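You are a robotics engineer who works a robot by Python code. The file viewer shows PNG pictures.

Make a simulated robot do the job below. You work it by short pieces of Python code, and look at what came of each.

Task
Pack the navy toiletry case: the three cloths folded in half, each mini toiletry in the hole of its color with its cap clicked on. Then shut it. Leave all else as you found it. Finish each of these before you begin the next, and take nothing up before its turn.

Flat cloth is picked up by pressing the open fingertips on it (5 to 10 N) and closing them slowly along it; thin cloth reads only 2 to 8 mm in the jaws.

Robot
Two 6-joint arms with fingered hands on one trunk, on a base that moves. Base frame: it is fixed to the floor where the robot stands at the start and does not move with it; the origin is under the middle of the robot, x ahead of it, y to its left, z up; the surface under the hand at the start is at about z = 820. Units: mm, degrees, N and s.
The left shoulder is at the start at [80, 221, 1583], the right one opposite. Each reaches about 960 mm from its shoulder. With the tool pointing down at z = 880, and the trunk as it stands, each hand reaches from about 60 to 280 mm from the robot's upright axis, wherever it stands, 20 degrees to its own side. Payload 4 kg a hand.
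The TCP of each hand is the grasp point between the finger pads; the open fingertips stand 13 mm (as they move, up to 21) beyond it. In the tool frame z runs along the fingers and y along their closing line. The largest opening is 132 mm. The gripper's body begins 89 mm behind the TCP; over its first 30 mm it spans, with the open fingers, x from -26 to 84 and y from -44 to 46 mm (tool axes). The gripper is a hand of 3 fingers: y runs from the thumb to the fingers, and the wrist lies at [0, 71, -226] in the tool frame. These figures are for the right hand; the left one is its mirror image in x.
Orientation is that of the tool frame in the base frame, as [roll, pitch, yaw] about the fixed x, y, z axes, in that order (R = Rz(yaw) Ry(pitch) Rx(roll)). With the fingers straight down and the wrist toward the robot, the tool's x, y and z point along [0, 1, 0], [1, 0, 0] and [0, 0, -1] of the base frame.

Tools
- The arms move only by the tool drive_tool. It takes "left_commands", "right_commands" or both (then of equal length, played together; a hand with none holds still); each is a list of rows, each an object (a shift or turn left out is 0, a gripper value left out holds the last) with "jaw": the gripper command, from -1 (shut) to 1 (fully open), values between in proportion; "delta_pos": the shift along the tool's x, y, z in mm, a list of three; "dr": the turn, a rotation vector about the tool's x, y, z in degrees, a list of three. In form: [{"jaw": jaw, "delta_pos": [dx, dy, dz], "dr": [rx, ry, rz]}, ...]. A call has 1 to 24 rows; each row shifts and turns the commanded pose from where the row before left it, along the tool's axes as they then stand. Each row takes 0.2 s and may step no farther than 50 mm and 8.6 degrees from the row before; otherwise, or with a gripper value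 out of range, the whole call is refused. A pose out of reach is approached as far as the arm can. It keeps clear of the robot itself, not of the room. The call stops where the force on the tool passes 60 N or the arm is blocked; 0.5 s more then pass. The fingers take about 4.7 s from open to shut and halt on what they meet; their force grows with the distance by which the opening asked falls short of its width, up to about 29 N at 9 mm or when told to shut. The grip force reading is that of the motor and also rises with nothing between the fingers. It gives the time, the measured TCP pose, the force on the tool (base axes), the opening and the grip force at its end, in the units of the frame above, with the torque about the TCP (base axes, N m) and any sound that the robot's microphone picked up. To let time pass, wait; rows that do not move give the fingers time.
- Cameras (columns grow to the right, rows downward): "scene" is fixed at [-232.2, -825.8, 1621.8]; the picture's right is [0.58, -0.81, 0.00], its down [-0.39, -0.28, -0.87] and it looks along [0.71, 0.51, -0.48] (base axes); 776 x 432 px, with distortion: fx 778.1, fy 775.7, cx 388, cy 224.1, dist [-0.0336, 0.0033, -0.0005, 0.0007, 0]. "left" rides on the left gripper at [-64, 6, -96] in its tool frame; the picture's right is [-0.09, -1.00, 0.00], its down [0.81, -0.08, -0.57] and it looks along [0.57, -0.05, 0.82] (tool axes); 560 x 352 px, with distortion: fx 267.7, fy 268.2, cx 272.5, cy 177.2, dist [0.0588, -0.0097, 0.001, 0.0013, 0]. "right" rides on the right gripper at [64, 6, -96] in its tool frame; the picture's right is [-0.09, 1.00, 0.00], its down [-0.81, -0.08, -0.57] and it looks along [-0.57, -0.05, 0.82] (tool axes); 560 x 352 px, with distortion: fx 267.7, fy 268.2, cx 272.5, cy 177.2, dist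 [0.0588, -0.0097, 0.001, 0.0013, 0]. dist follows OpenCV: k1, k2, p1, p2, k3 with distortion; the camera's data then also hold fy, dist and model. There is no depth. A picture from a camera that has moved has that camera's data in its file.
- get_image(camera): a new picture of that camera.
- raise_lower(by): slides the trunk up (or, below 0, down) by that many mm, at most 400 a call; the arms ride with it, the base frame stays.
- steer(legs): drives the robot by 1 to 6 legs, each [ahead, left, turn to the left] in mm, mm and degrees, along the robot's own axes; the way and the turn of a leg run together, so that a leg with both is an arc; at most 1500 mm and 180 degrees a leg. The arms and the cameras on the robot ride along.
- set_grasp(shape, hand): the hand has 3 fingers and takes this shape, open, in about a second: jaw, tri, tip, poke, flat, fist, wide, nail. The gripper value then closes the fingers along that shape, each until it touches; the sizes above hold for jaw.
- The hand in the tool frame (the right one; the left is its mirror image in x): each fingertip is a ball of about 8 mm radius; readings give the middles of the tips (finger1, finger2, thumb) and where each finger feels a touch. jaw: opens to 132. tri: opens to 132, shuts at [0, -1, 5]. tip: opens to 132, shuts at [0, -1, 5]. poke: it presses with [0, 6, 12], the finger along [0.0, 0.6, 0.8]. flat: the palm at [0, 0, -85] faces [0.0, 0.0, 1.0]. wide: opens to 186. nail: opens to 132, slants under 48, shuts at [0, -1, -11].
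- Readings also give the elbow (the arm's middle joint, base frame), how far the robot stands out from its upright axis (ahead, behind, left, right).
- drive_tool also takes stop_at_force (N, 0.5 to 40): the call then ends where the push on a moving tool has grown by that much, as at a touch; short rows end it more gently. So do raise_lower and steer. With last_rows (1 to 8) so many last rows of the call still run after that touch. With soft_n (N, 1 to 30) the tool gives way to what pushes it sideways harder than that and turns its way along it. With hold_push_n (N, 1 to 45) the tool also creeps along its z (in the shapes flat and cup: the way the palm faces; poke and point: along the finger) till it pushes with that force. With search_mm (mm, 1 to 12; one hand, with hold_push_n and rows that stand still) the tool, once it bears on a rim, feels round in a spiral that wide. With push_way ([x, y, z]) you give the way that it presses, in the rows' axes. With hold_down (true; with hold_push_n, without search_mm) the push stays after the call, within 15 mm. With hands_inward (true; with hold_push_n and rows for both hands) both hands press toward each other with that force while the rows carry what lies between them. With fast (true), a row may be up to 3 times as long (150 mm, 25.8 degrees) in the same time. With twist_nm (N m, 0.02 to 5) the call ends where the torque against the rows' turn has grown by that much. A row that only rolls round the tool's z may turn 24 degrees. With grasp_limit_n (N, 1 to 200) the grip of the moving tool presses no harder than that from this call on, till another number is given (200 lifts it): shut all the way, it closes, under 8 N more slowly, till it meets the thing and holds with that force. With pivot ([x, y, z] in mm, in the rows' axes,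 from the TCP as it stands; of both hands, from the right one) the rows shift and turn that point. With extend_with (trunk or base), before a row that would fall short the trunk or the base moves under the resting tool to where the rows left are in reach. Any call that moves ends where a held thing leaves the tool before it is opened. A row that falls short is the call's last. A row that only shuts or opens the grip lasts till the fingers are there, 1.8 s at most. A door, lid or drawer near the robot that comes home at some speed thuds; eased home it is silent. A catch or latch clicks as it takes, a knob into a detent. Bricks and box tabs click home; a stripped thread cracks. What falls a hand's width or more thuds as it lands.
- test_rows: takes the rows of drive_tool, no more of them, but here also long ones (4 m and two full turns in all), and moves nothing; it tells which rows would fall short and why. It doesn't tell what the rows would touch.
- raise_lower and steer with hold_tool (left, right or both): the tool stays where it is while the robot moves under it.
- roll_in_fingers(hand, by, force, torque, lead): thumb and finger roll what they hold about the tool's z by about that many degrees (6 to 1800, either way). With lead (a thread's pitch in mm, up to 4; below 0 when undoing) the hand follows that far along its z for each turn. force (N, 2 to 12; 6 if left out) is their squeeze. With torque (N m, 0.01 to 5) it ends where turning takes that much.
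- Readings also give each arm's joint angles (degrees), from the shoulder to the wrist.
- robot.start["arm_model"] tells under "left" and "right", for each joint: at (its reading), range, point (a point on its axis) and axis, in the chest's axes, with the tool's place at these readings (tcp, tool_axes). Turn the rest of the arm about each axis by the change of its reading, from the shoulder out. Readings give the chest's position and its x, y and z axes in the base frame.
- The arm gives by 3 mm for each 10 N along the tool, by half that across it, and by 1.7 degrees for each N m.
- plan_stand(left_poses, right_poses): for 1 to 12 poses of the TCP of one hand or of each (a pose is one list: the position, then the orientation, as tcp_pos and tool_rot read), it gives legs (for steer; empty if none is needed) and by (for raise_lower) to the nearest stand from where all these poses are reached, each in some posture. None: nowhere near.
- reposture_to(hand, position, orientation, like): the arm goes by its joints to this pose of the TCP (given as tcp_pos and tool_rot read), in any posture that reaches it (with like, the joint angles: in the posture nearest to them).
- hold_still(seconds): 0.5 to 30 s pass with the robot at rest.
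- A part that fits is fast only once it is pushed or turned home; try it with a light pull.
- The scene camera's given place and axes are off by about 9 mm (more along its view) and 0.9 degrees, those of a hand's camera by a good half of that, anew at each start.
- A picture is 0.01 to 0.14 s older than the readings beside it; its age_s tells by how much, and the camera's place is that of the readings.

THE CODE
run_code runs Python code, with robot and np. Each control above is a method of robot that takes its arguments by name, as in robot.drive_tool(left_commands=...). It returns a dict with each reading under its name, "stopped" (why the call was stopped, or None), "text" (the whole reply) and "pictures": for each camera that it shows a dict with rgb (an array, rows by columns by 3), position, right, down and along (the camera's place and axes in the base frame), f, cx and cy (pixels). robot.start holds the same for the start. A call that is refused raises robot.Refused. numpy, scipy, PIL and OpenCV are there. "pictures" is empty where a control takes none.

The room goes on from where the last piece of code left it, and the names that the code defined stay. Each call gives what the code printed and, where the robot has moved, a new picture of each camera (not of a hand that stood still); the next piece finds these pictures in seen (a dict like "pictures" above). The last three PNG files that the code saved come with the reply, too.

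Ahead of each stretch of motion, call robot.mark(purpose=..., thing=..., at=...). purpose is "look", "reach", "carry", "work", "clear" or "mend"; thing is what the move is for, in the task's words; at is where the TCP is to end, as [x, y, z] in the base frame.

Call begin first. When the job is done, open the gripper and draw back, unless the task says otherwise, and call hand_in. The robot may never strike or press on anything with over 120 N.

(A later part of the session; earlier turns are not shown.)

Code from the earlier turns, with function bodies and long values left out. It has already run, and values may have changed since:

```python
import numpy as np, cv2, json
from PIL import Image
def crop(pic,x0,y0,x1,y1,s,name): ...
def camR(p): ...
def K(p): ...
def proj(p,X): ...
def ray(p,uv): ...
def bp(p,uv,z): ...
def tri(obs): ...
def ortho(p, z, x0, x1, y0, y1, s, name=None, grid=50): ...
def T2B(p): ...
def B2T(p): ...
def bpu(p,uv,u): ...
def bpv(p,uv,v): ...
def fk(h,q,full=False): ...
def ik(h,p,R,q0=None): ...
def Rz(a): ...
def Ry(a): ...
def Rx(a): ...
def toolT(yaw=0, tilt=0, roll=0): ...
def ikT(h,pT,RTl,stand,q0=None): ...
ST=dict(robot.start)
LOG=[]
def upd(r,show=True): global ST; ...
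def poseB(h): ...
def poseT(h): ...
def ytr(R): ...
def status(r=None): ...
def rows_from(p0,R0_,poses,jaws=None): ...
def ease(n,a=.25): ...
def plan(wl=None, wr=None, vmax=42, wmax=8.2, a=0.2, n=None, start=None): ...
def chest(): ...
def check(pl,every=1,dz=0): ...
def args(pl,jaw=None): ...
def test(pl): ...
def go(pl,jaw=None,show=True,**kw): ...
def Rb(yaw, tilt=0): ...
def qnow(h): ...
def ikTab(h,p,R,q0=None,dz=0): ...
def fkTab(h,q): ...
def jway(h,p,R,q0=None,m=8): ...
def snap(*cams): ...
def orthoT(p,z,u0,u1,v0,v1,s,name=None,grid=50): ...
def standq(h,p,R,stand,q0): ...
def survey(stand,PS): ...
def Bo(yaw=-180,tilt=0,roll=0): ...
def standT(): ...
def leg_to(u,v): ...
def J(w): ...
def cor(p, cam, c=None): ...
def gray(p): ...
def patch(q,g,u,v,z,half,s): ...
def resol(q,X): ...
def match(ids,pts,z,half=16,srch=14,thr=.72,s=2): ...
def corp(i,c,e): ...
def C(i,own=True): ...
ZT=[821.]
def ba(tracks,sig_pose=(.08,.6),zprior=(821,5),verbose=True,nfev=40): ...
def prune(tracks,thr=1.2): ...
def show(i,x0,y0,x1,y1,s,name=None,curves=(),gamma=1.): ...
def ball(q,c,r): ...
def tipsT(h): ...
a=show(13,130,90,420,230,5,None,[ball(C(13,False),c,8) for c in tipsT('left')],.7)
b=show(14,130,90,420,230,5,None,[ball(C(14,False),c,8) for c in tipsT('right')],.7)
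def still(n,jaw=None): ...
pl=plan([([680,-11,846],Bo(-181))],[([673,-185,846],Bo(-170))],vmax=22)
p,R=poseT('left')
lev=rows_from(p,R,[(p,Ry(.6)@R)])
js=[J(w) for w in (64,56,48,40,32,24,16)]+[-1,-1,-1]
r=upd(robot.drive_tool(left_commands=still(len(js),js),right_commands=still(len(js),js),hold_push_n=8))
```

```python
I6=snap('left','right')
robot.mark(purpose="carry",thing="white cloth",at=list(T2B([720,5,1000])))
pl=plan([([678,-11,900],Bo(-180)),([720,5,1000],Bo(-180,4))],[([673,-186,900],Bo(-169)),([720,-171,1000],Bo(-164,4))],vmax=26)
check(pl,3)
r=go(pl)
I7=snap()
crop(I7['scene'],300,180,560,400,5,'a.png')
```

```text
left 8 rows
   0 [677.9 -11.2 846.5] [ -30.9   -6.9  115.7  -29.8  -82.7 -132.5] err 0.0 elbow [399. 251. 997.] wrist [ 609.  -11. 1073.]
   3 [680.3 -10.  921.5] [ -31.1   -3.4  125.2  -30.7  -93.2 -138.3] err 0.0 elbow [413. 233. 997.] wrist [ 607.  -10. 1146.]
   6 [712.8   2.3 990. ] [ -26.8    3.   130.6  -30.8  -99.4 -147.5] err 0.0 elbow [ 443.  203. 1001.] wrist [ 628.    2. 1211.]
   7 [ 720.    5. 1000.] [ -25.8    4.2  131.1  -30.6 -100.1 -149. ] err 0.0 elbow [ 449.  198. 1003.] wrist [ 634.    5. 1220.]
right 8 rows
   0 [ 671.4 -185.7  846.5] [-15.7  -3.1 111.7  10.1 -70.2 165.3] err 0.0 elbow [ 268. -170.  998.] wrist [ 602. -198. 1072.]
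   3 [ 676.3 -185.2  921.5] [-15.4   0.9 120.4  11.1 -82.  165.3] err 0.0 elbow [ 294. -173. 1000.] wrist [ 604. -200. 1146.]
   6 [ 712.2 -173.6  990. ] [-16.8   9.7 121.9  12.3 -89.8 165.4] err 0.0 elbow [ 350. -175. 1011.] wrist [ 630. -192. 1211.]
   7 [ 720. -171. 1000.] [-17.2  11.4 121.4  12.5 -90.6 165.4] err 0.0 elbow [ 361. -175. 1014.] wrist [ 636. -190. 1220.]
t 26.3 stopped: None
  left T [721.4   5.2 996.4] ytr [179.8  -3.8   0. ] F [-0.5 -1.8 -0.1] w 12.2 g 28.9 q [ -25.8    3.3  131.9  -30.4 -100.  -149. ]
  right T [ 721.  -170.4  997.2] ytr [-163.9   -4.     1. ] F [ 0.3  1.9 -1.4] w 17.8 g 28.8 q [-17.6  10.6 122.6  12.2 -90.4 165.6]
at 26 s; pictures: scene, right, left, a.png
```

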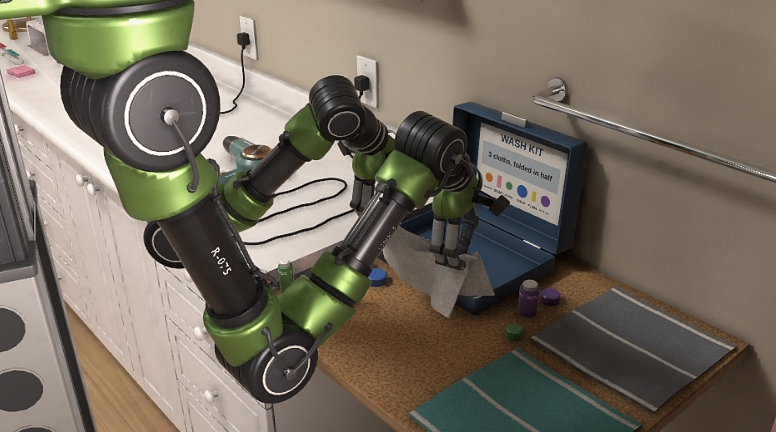

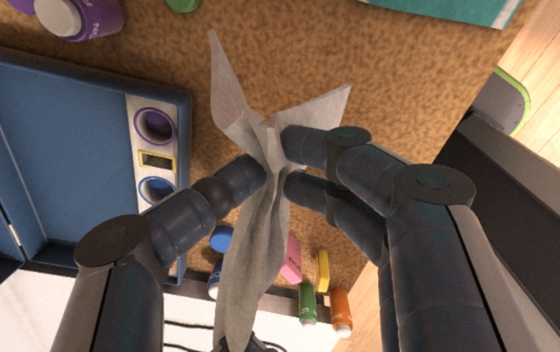

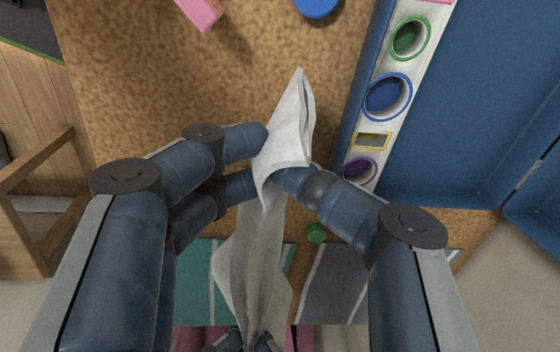

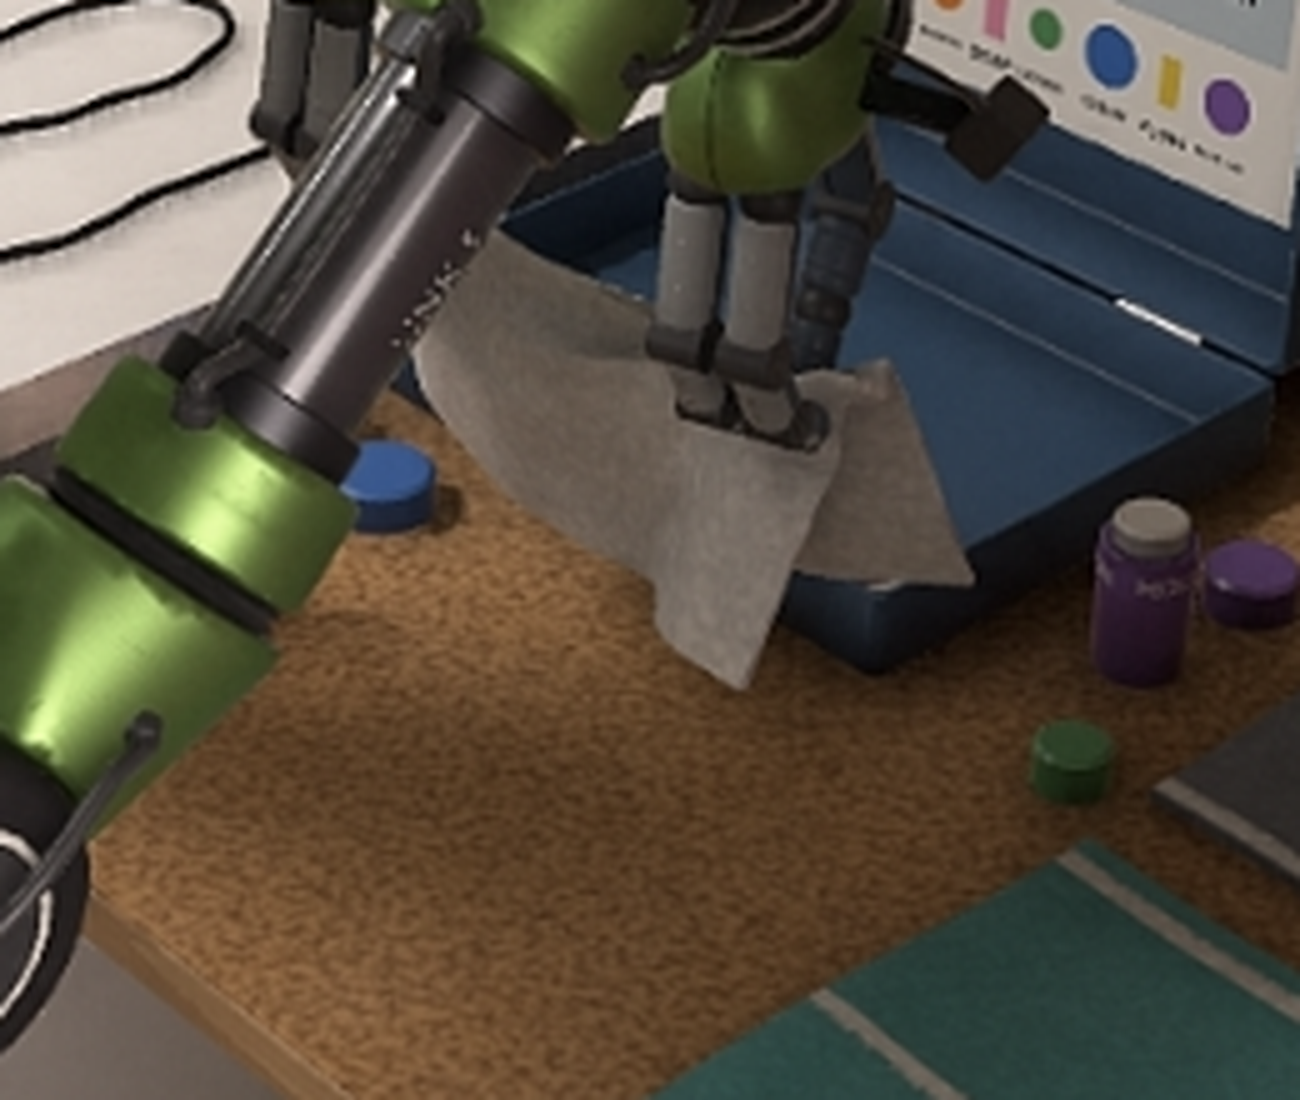

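```python
print([(k,p['id']) for k,p in I7.items()])
s,l,r_=I7['scene']['id'],I7['left']['id'],I7['right']['id']
def T3(*o): 
    X,e=tri([(C(i),uv) for i,uv in o]);print(X,e);return X
T3((s,(448.5,317.2)),(r_,(350.5,86)));T3((s,(494,295.8)),(r_,(212,30)))
Image.fromarray(np.hstack([ortho(C(7),851,790,1070,-170,190,2.4,None,25),ortho(C(3),851,790,1070,-170,190,2.4,None,25)])).save('a.png')
Image.fromarray(np.hstack([show(l,180,40,380,352,3,gamma=.8),show(r_,180,20,380,332,3,gamma=.8)])).save('b.png')
```

```text
[('scene', 19), ('left', 20), ('right', 21)]
[ 680.5 -192.8  914.2] [0.6 0.6]
[ 768.8 -208.6  921. ] [0.2 0.2]
at 26 s; pictures: a.png, b.png
```

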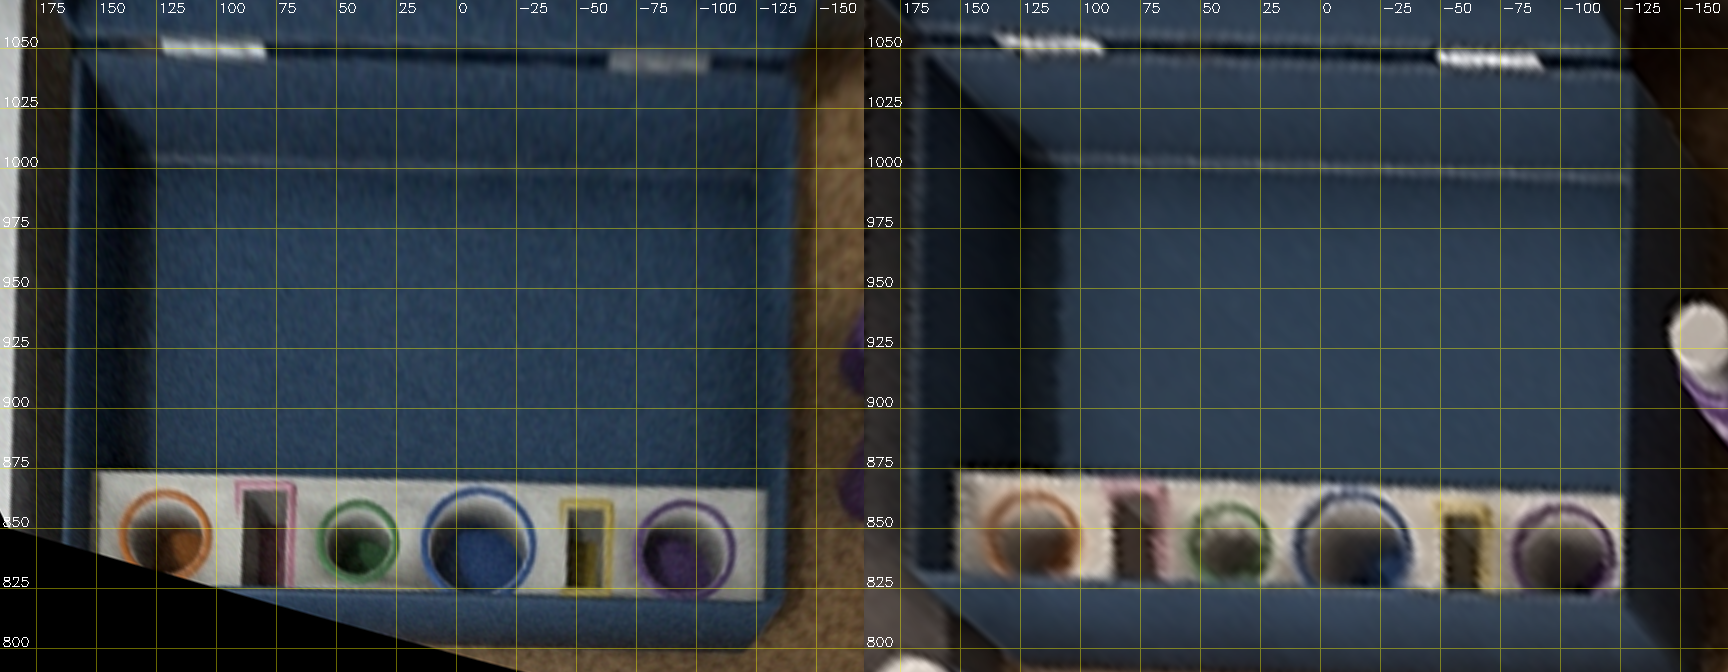

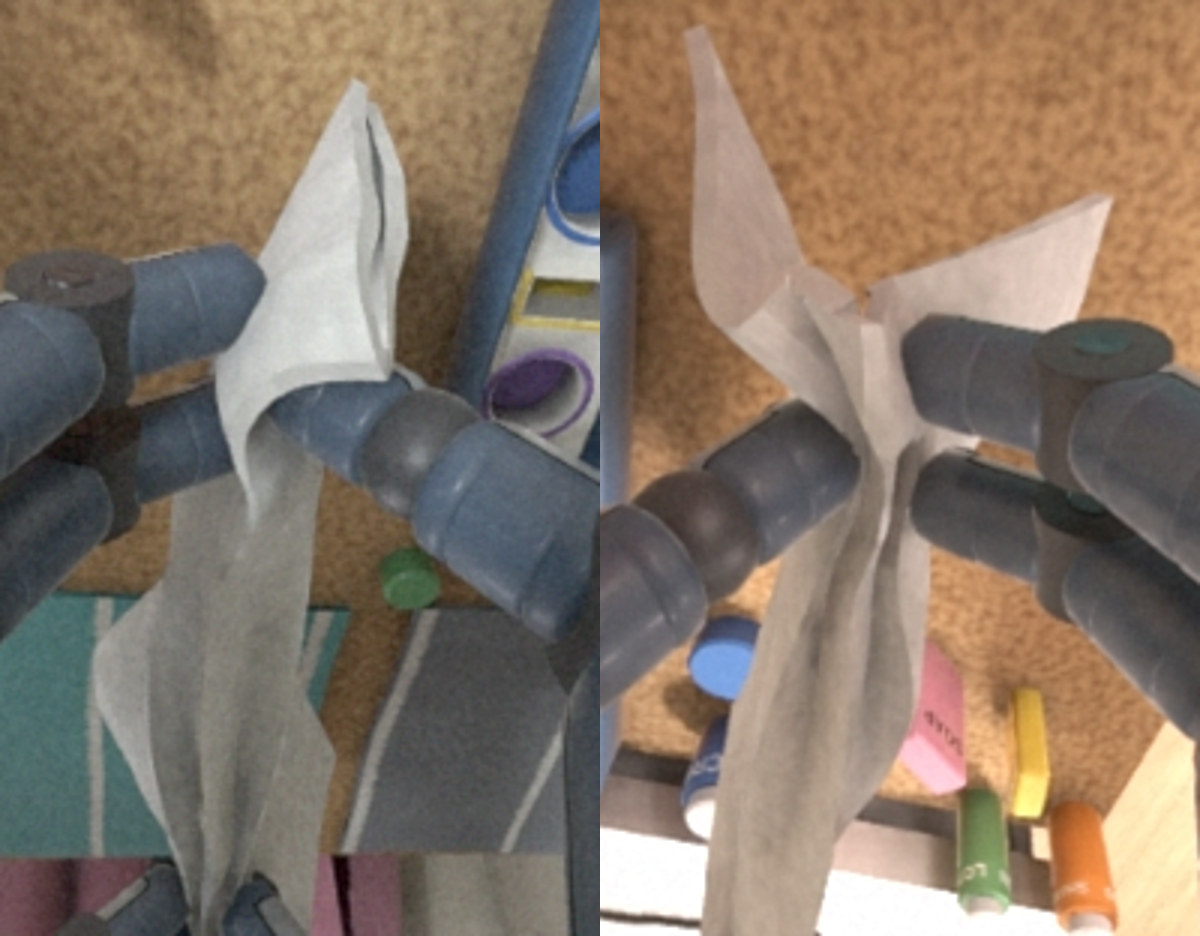

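```python
a=show(11,190,170,340,270,6);b=show(4,120,10,270,160,6,gamma=.8);c=show(0,240,235,395,320,6)
W=np.zeros((1110,1830,3),np.uint8);W[:600,:900]=a;W[:900,930:1830]=b;W[600:1110,:930]=c
Image.fromarray(W).save('a.png')
```

```text
at 26 s; pictures: a.png
```

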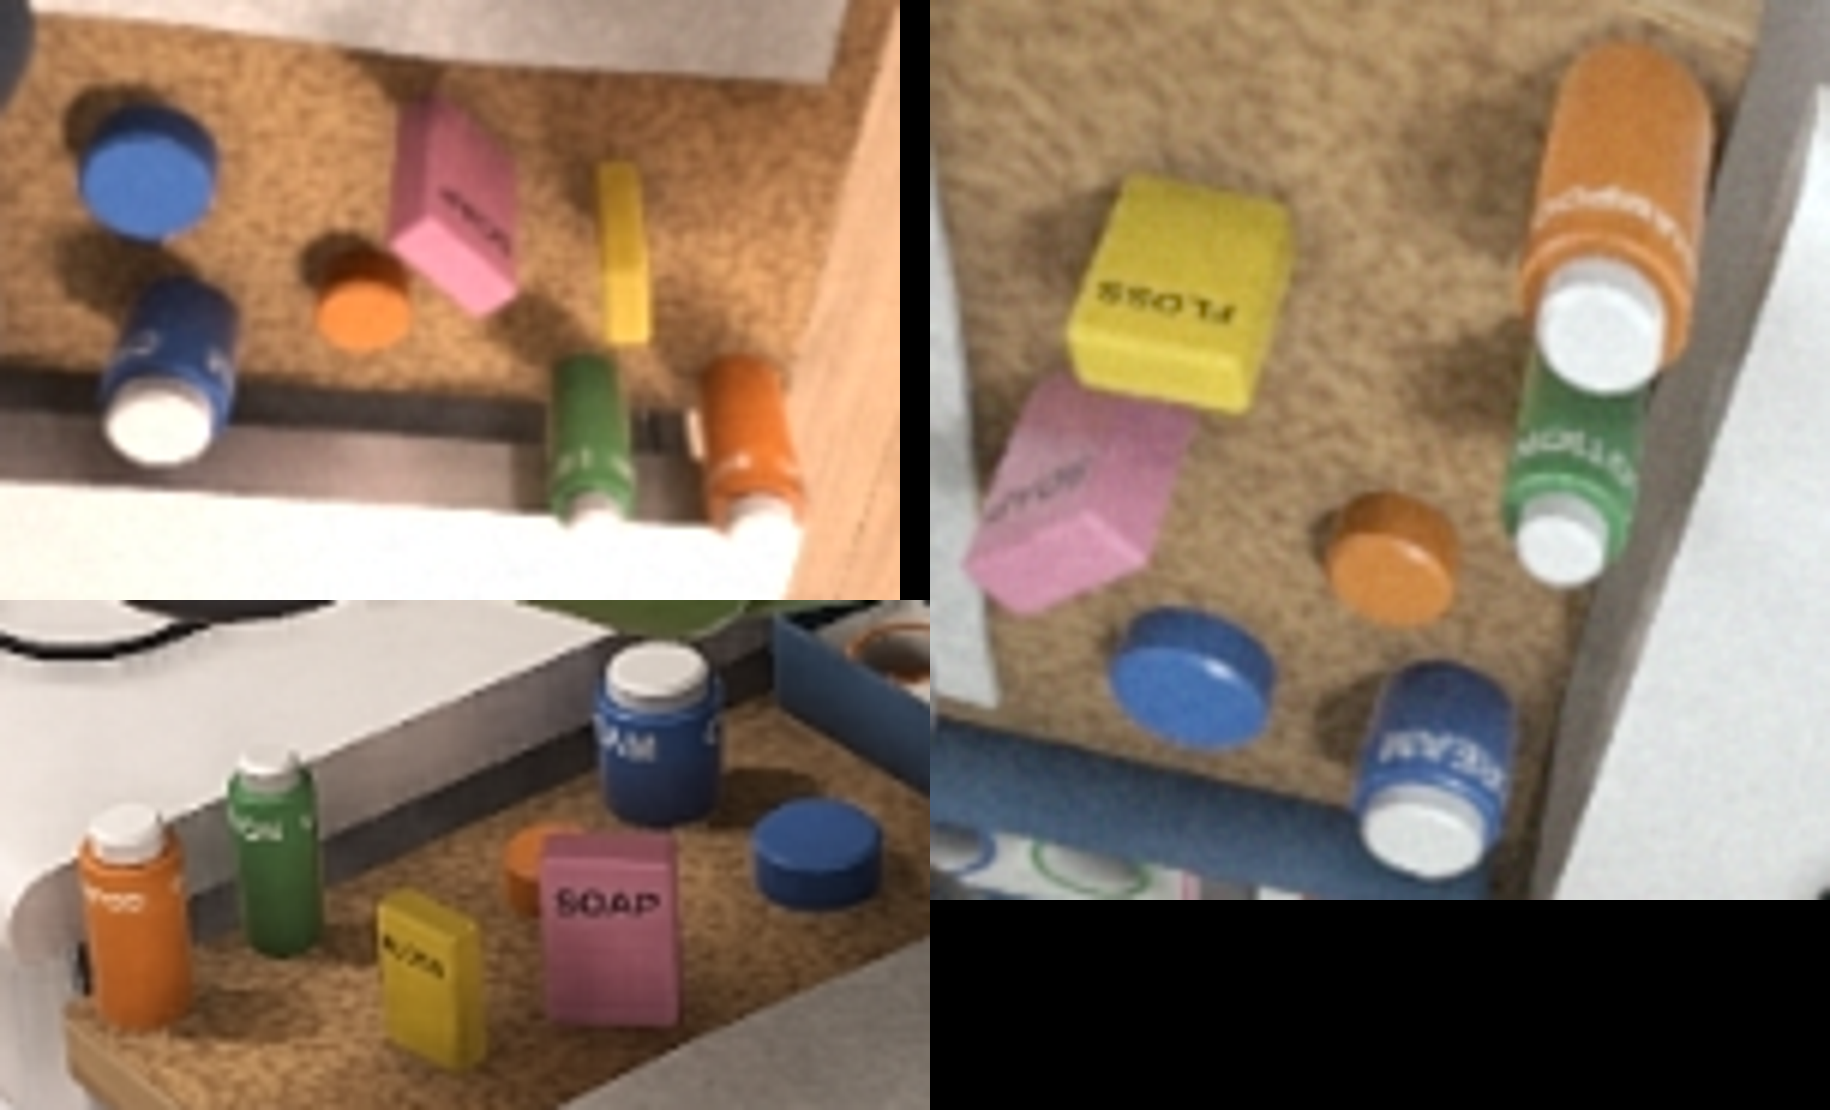

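```python
def A_(x,y):return (11,(190+(x+.5)/6-.5,170+(y+.5)/6-.5))
def B_(x,y):return (4,(120+(x-930+.5)/6-.5,10+(y+.5)/6-.5))
def C_(x,y):return (3,(240+(x+.5)/6-.5,235+(y-600+.5)/6-.5))
OBJ={}
for n,o in dict(bluecap=[A_(147,188),B_(1190,697),C_(817,830)],bluejar=[A_(157,428),B_(1422,838),C_(657,668)],orangecap=[A_(363,315),B_(1393,578)],green=[B_(1560,552),C_(267,760)],orange=[B_(1598,338),C_(123,826)],
   soapA=[A_(425,214),B_(966,565),C_(678,862)],soapB=[A_(519,290),B_(1105,517),C_(543,858)],soapC=[A_(478,317),B_(1150,560)],soapD=[A_(388,245),B_(1018,613)],floss=[A_(628,300),B_(1165,372),C_(428,912)]).items():
    print(n,end=' ');OBJ[n]=T3(*o)
```

```text
bluecap [763.1  71.8 837.5] [0.4 1.4 1.7]
bluejar [756.8 139.5 871.1] [0.3 0.9 0.8]
orangecap [696.4 121.5 835.6] [0.1 0.1]
green [619.5 157.6 886.7] [0.2 0.2]
orange [566.7 156.  886.7] [0.5 0.5]
soapA [678.8  38.6 878.5] [1.1 1.1 1.7]
soapB [651.6  67.1 878.4] [1.8 1.2 1.4]
soapC [661.   76.5 879. ] [0.1 0.1]
soapD [687.2  49.  880.6] [0.6 0.6]
floss [618.1  78.3 868.8] [1.7 1.  1. ]
at 26 s; pictures: none, as the robot has not moved
```

```python
def pair(u,c,z,tilt=0,yl=-180,yr=-162,hs=88,rot=0):
    d=Rz(rot)@np.array([0,hs,0]);m=np.array([u,c,z],float)
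    return (m+d,Bo(yl,tilt)),(m-d,Bo(yr,tilt))
def pairs(L):
    w=[pair(*a) if not isinstance(a,dict) else pair(**a) for a in L];return [x[0] for x in w],[x[1] for x in w]
robot.mark(purpose="carry",thing="white cloth",at=list(T2B([980,100,847])))
W=pairs([(772,-36,946,3,-180,-162),(812,10,925,0,-180,-160),(850,14,906,0,-180,-160,88,-1),(920,13,885,0,-180,-160,88,-1.5),(980,12,847,0,-180,-161,88,-1.5)])
st={h:(poseT(h)[0]-[0,0,48],poseT(h)[1]) for h in('left','right')}
pl=plan(*W,vmax=19,start=st);check(pl,3,dz=-48)
```

```text
left 20 rows
   0 [725.5   8.7 948.4] [ -24.8    3.9  131.   -29.7  -99.5 -149.5] err 0.0 elbow [451. 200. 954.] wrist [ 640.    9. 1169.]
   3 [757.6  37.7 947.2] [ -17.3    4.7  129.8  -25.   -97.2 -154.1] err 0.0 elbow [461. 203. 955.] wrist [ 674.   38. 1168.]
   6 [793.5  82.3 936.7] [  -7.1    5.6  127.1  -17.9  -94.6 -160.1] err 0.0 elbow [472. 210. 956.] wrist [ 718.   82. 1160.]
   9 [836.2 101.3 912.7] [  -1.4    8.4  119.   -13.8  -89.6 -162.9] err 0.0 elbow [492. 210. 960.] wrist [ 766.  101. 1138.]
   12 [890.5 101.5 894.9] [   1.3   14.1  107.9  -12.3  -83.8 -163.8] err 0.0 elbow [527. 203. 971.] wrist [ 820.  102. 1120.]
   15 [942.5 100.6 875. ] [   3.2   19.9   95.9  -11.3  -77.3 -164.2] err 0.0 elbow [562. 197. 986.] wrist [ 872.  101. 1101.]
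   18 [978.2 100.  850.4] [   4.3   23.9   85.4  -10.9  -70.8 -163.9] err 0.0 elbow [585. 193. 998.] wrist [ 908.  100. 1076.]
   19 [982.3 100.  847. ] [   4.4   24.4   84.   -10.9  -70.  -163.9] err 0.0 elbow [ 588.  193. 1000.] wrist [ 912.  100. 1073.]
right 20 rows
   0 [ 725.1 -167.   949.2] [-17.7  11.5 120.9  12.3 -90.  165.6] err 0.0 elbow [ 364. -174.  966.] wrist [ 642. -187. 1169.]
   3 [ 757.6 -138.3  947.5] [-21.7  16.  114.3  10.3 -88.2 167.2] err 0.0 elbow [ 392. -166.  976.] wrist [ 677. -160. 1169.]
   6 [793.7 -93.7 936.5] [-26.7  21.5 104.2   8.2 -85.2 169.4] err 0.0 elbow [ 424. -150.  991.] wrist [ 722. -117. 1160.]
   9 [834.3 -74.6 912.7] [-28.2  26.7  91.9   8.  -79.3 169.1] err 0.0 elbow [ 452. -142. 1008.] wrist [ 768.  -99. 1138.]
   12 [886.2 -74.4 894.9] [-27.5  33.6  77.2   8.8 -71.7 167.3] err 0.0 elbow [ 489. -140. 1035.] wrist [ 820.  -99. 1120.]
   15 [937.8 -75.3 875. ] [-26.9  42.2  58.5   9.7 -61.9 165.3] err 0.0 elbow [ 530. -138. 1074.] wrist [ 871.  -99. 1101.]
   18 [973.6 -75.9 850.4] [-26.5  51.7  36.7  11.  -49.6 162.9] err 0.0 elbow [ 568. -135. 1123.] wrist [ 907.  -99. 1076.]
   19 [977.7 -76.  847. ] [-26.5  53.5  32.6  11.3 -47.4 162.4] err 0.0 elbow [ 574. -135. 1134.] wrist [ 911.  -99. 1073.]
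at 26 s; pictures: none, as the robot has not moved
```

```python
r=upd(robot.raise_lower(by=-48))
W=pairs([(772,-36,946,3,-180,-162),(812,10,925,0,-180,-160),(850,14,908,0,-180,-160,88,-1),(885,14,898,0,-180,-160,88,-1.5)])
pl=plan(*W,vmax=19);r=go(pl)
I8=snap()
crop(I8['scene'],340,160,580,360,5,'a.png')
```

```text
t 28.6 stopped: None
  left T [722.1   5.6 949.1] ytr [179.8  -3.8   0. ] F [-0.2 -1.2  0.8] w 12.2 g 28.7 q [ -25.8    3.5  132.   -30.4 -100.1 -149.2]
  right T [ 721.4 -169.9  949.7] ytr [-163.9   -4.1    1. ] F [ 0.3  1.5 -0.6] w 17.5 g 29.0 q [-17.7  10.7 122.6  12.2 -90.5 165.7]
t 31.7 stopped: None
  left T [886.6 102.6 896.9] ytr [179.8  -0.1   0.1] F [-0.3 -1.9 -0.4] w 12.2 g 29.1 q [   1.4   13.   110.3  -12.   -84.6 -164.2]
  right T [882.3 -73.2 896.7] ytr [-160.2    0.1    0.3] F [ 0.5  2.1 -0.6] w 17.2 g 29.5 q [-28.1  32.5  79.9   7.8 -73.1 168.1]
at 32 s; pictures: scene, right, left, a.png
```

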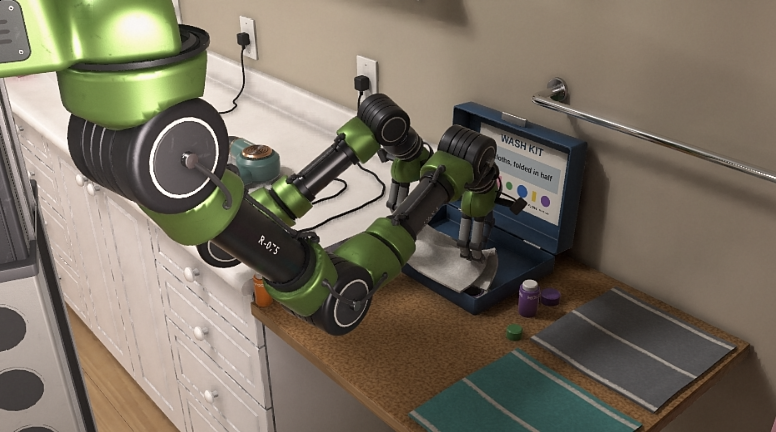

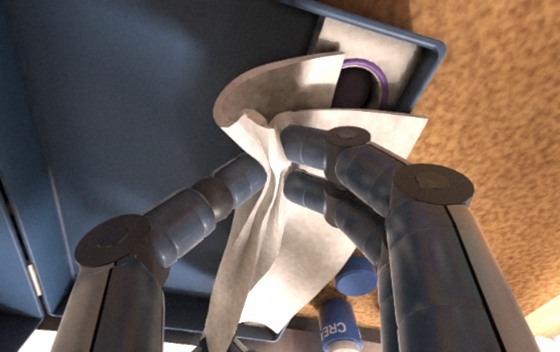

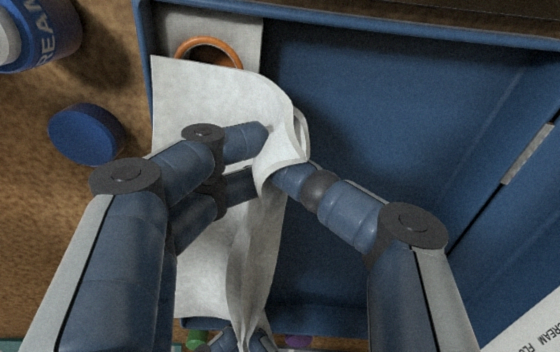

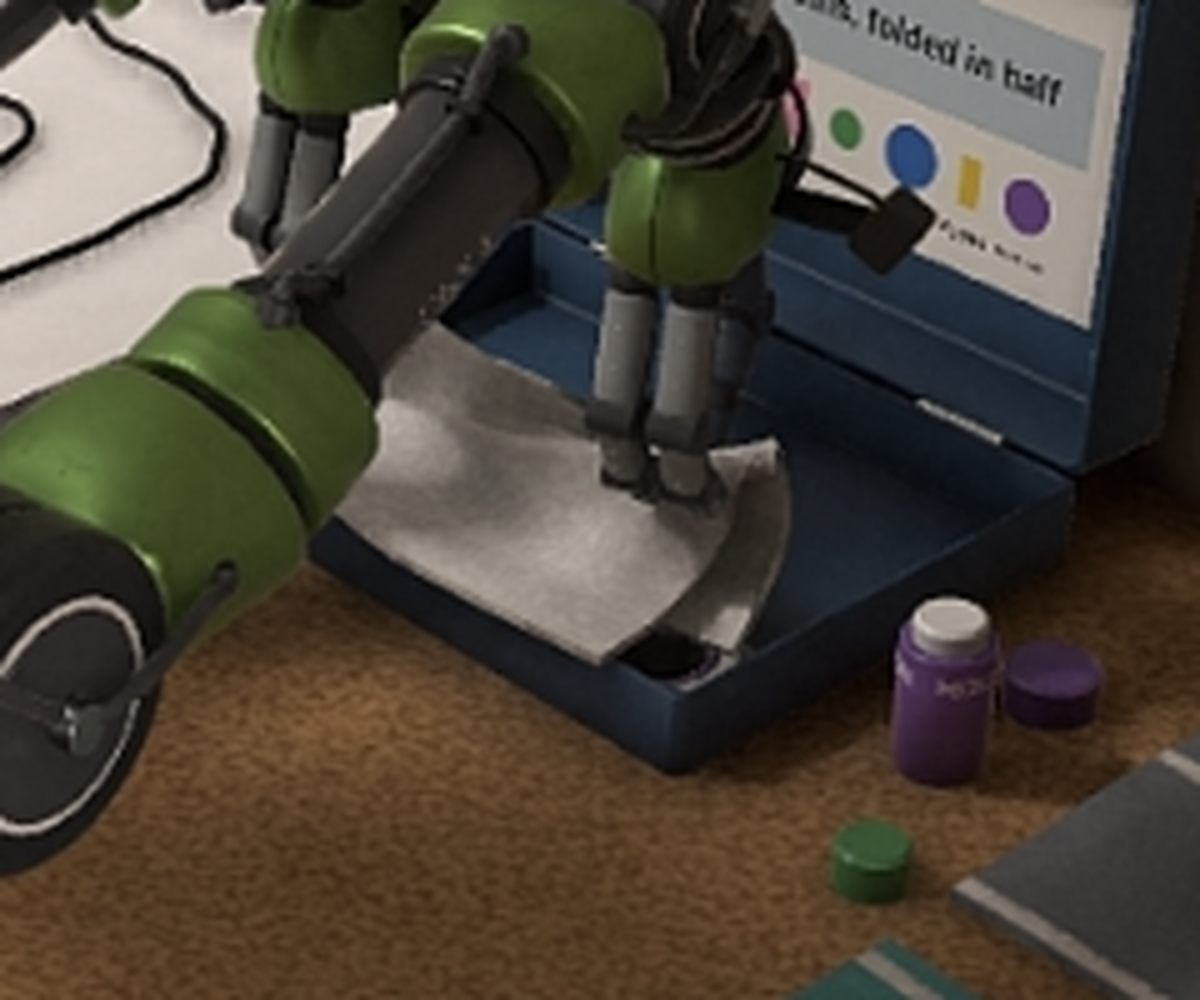

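```python
W=pairs([(930,13,880,-1,-180,-162,88,-1.5),(962,12,855,-3,-180,-164,88,-1.5),(982,12,843,-4,-181,-166,88,-1.5)])
pl=plan(*W,vmax=14);check(pl,4)
r=go(pl)
I9=snap()
crop(I9['scene'],380,160,600,340,5,'a.png')
```

```text
left 9 rows
   0 [893.  102.4 895.5] [   1.5   14.3  107.9  -12.   -83.9 -164.1] err 0.0 elbow [530. 203. 971.] wrist [ 823.  103. 1121.]
   4 [944.3 100.5 871.6] [   3.4   20.9   94.3  -10.8  -78.4 -164.3] err 0.0 elbow [569. 196. 988.] wrist [ 881.  101. 1099.]
   8 [984.3 100.  843. ] [   5.    27.    80.3   -8.9  -72.3 -165.5] err 0.0 elbow [ 604.  191. 1008.] wrist [ 930.  101. 1073.]
right 9 rows
   0 [888.6 -73.5 895.3] [-27.7  33.9  76.9   8.2 -71.8 167.8] err 0.0 elbow [ 492. -138. 1035.] wrist [ 822.  -96. 1121.]
   4 [939.7 -75.4 871.6] [-27.   43.7  55.8   8.  -61.9 168.2] err 0.0 elbow [ 538. -136. 1080.] wrist [ 879.  -96. 1099.]
   8 [979.7 -76.  843. ] [-26.8  63.7  12.1   8.3 -40.  168.2] err 1.7 elbow [ 604. -129. 1194.] wrist [ 924.  -93. 1073.]
t 34.9 stopped: None
  left T [985.5  99.3 844. ] ytr [179.3   3.9   0. ] F [-1.4 -0.8  0.7] w 12.2 g 29.4 q [   5.1   26.6   81.3   -8.9  -72.7 -165.4]
  right T [980.6 -75.4 843. ] ytr [-165.5    4.    -1.3] F [-1.1  2.2  1. ] w 16.5 g 29.1 q [-27.   63.6  12.7   8.6 -40.8 167.8]
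at 35 s; pictures: scene, right, left, a.png
```

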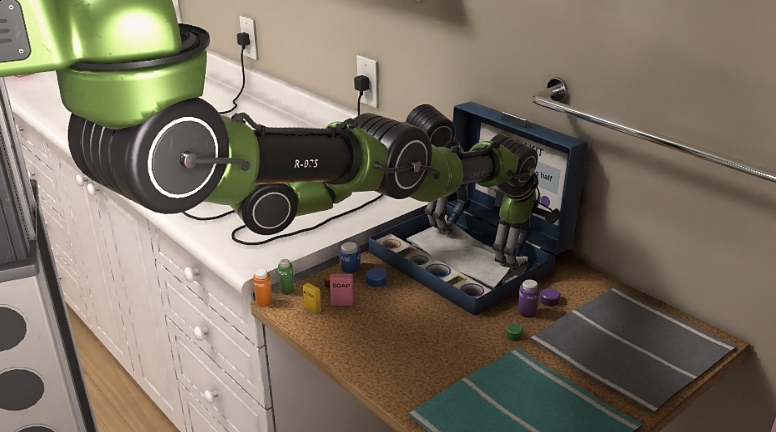

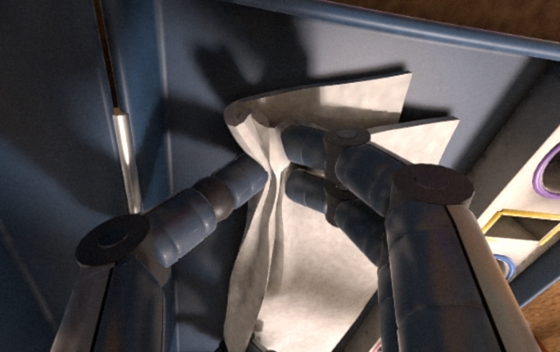

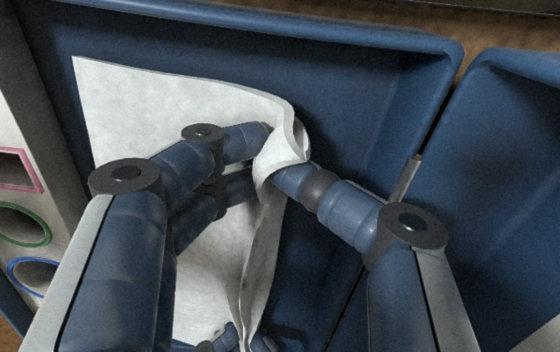

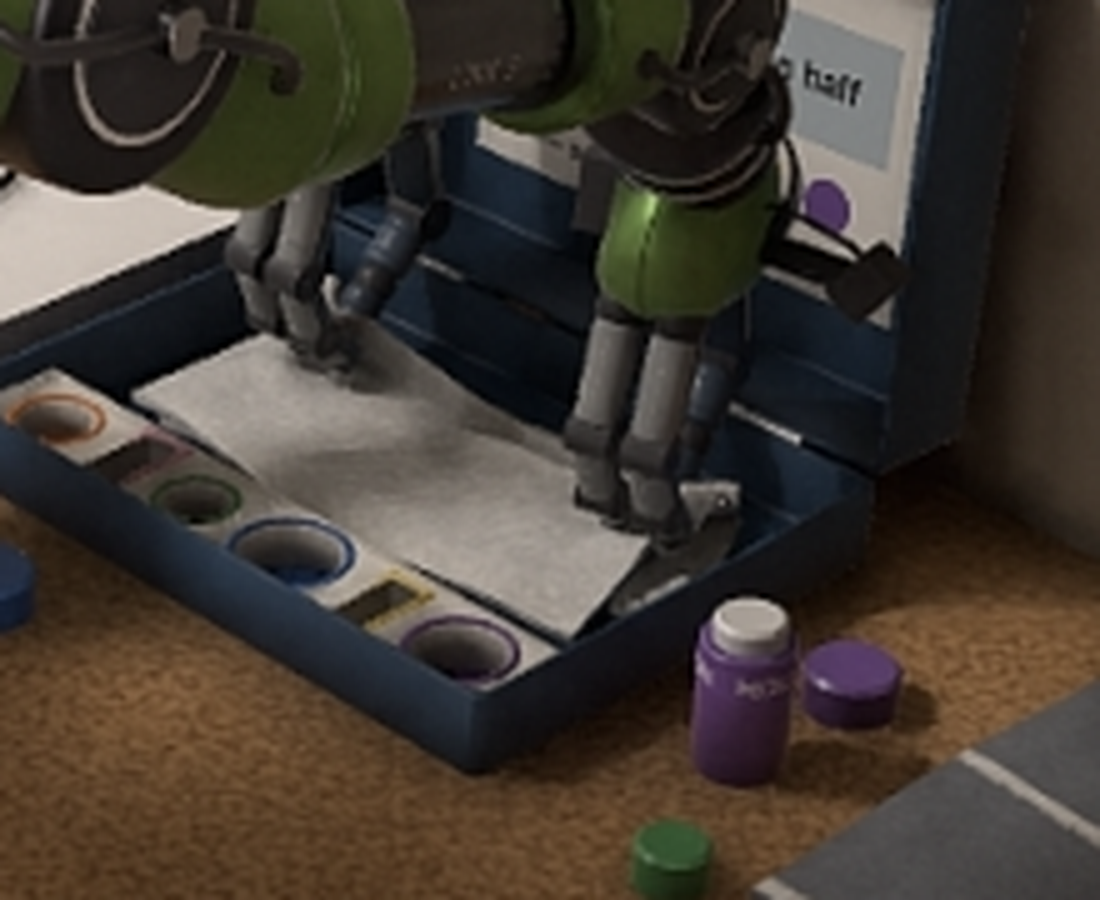

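```python
robot.mark(purpose="clear",thing="white cloth",at=list(T2B([985,100,900])))
r=upd(robot.drive_tool(left_commands=still(1,J(46)),right_commands=still(1,J(46))))
I10=snap()
W=pairs([(988,12,862,2,-181,-166,88,-1.5),(992,12,900,8,-181,-166,88,-1.5)])
pl=plan(*W,vmax=14);r=go(pl)
I11=snap()
Image.fromarray(np.hstack([I10['left']['rgb'],I10['right']['rgb']])).resize((1680,528),Image.LANCZOS).save('b.png')
crop(I11['scene'],380,160,600,340,5,'a.png')
```

```text
t 37.3 stopped: None left_touch: [-, -, [-0.2, -51.3, -14.0]]
  left T [982.8  98.8 844.8] ytr [179.3   3.6   0.1] F [-8.5  0.5  3. ] w 45.5 g 0.0 q [   4.9   26.1   82.    -9.1  -72.7 -165.2]
  right T [979.8 -76.6 843.6] ytr [-165.6    3.9   -1.2] F [0.7 1.9 1.5] w 28.7 g 1.1 q [-26.9  63.   13.9   8.5 -41.4 167.9]
t 39.2 stopped: None
  left T [996.5 100.2 899.2] ytr [178.9  -7.7  -0.1] F [-0.5 -0.6 -0.7] w 45.5 g 0.1 q [   4.2   23.3   93.6  -11.9  -70.4 -165.8]
  right T [989.8 -76.2 898.6] ytr [-165.9   -7.8    2. ] F [-0.7  0.8 -0.9] w 45.5 g 0.0 q [-27.5  45.7  54.9   4.5 -52.8 171.2]
at 39 s; pictures: scene, right, left, b.png, a.png
```

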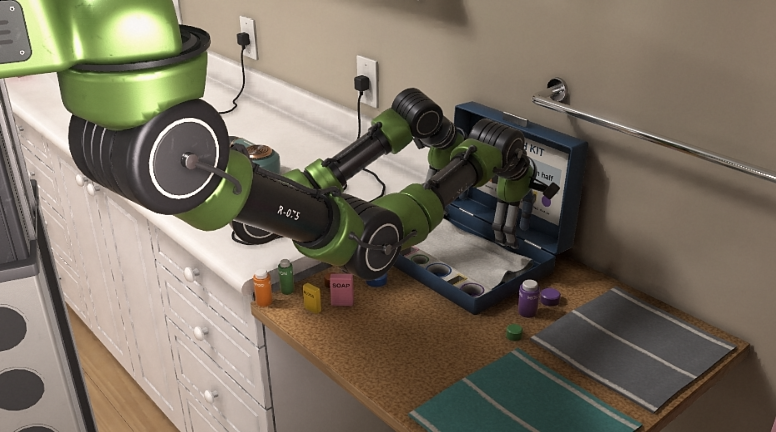

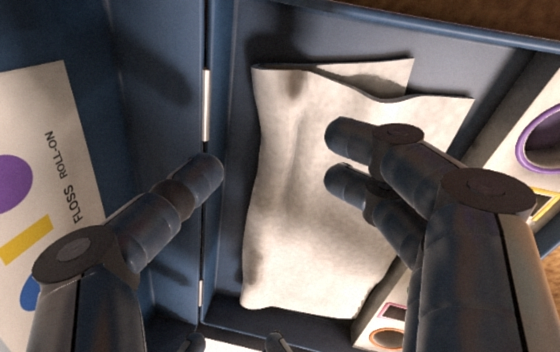

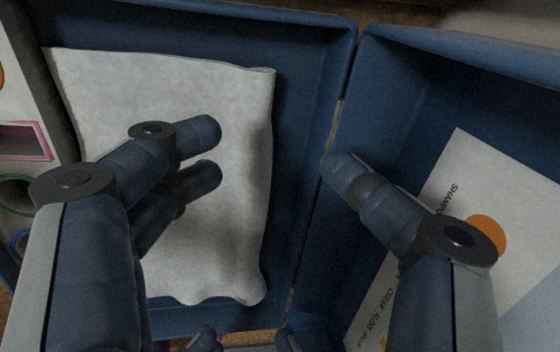

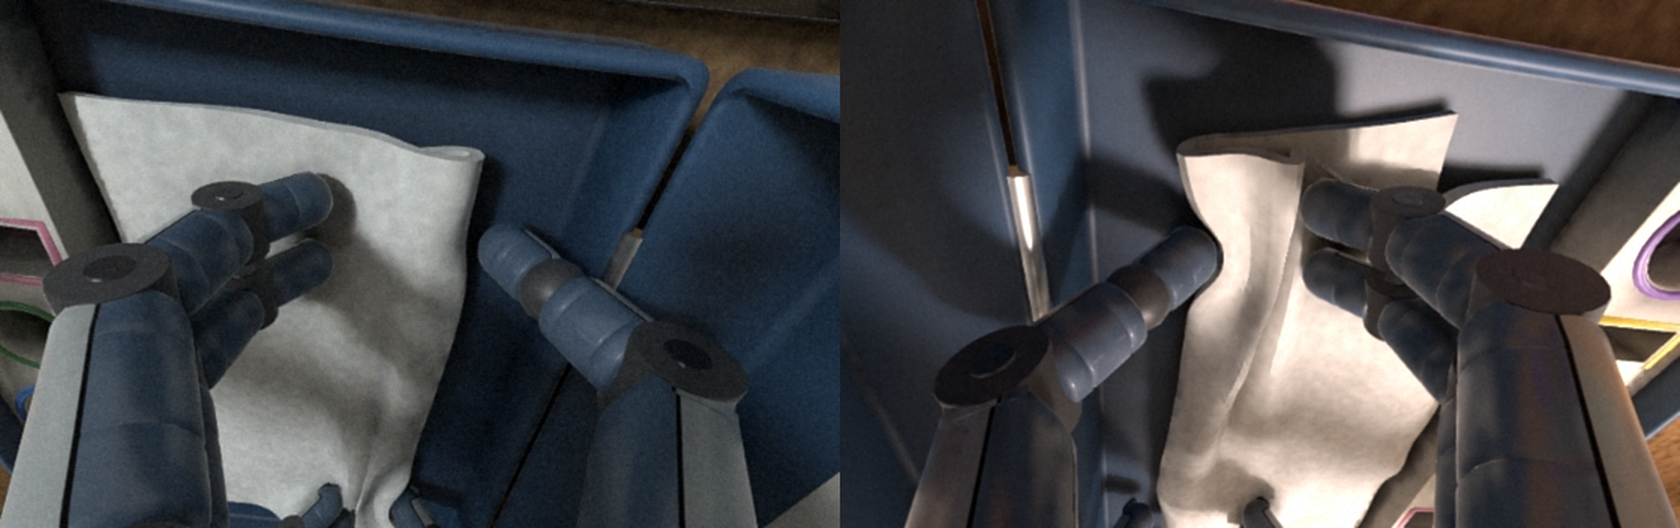

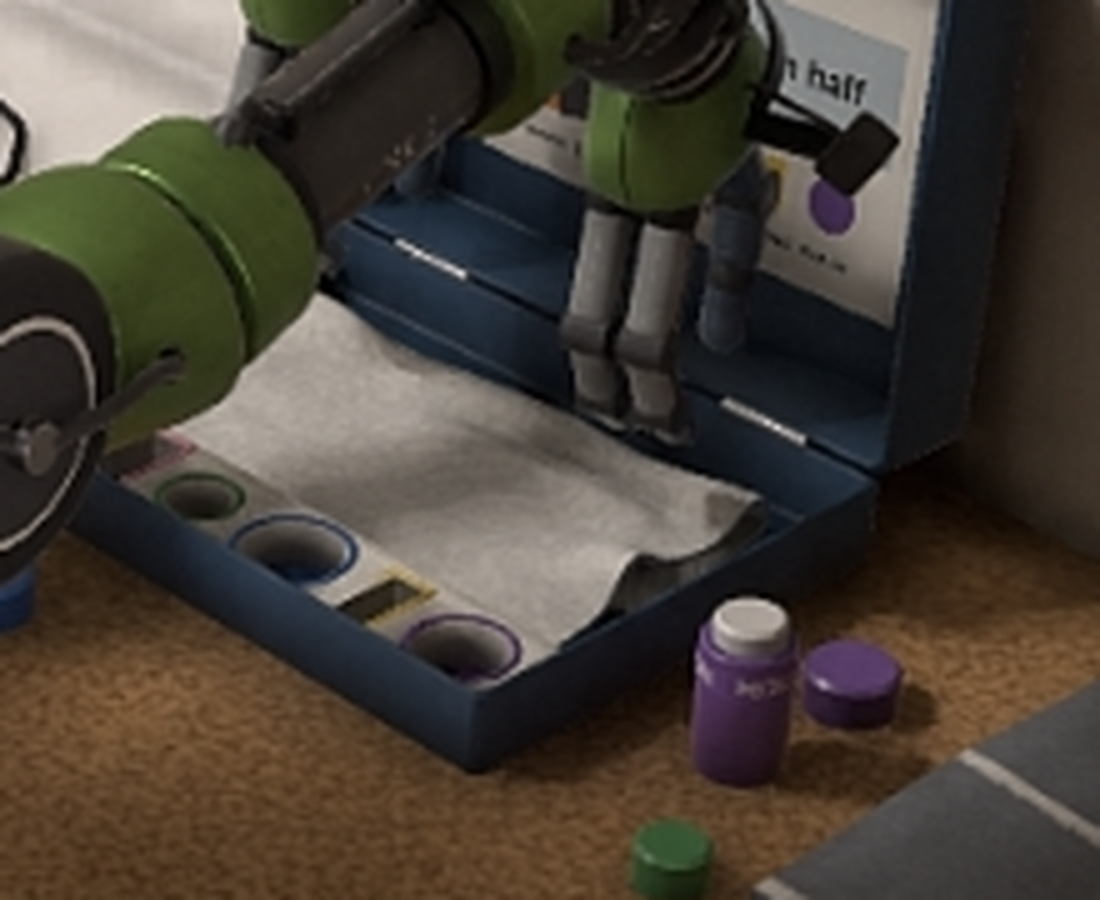

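```python
def G(im,g=.7): return (255*(im/255.)**g).astype(np.uint8)
l,r_=I11['left']['id'],I11['right']['id']
Image.fromarray(np.hstack([G(ortho(C(l),829,850,1060,-150,170,2.7,None,25)),ortho(C(r_),829,850,1060,-150,170,2.7,None,25)])).save('a.png')
Image.fromarray(np.vstack([show(l,20,20,320,150,5,gamma=.6),show(r_,220,30,520,160,5)])).save('b.png')
```

```text
at 39 s; pictures: a.png, b.png
```

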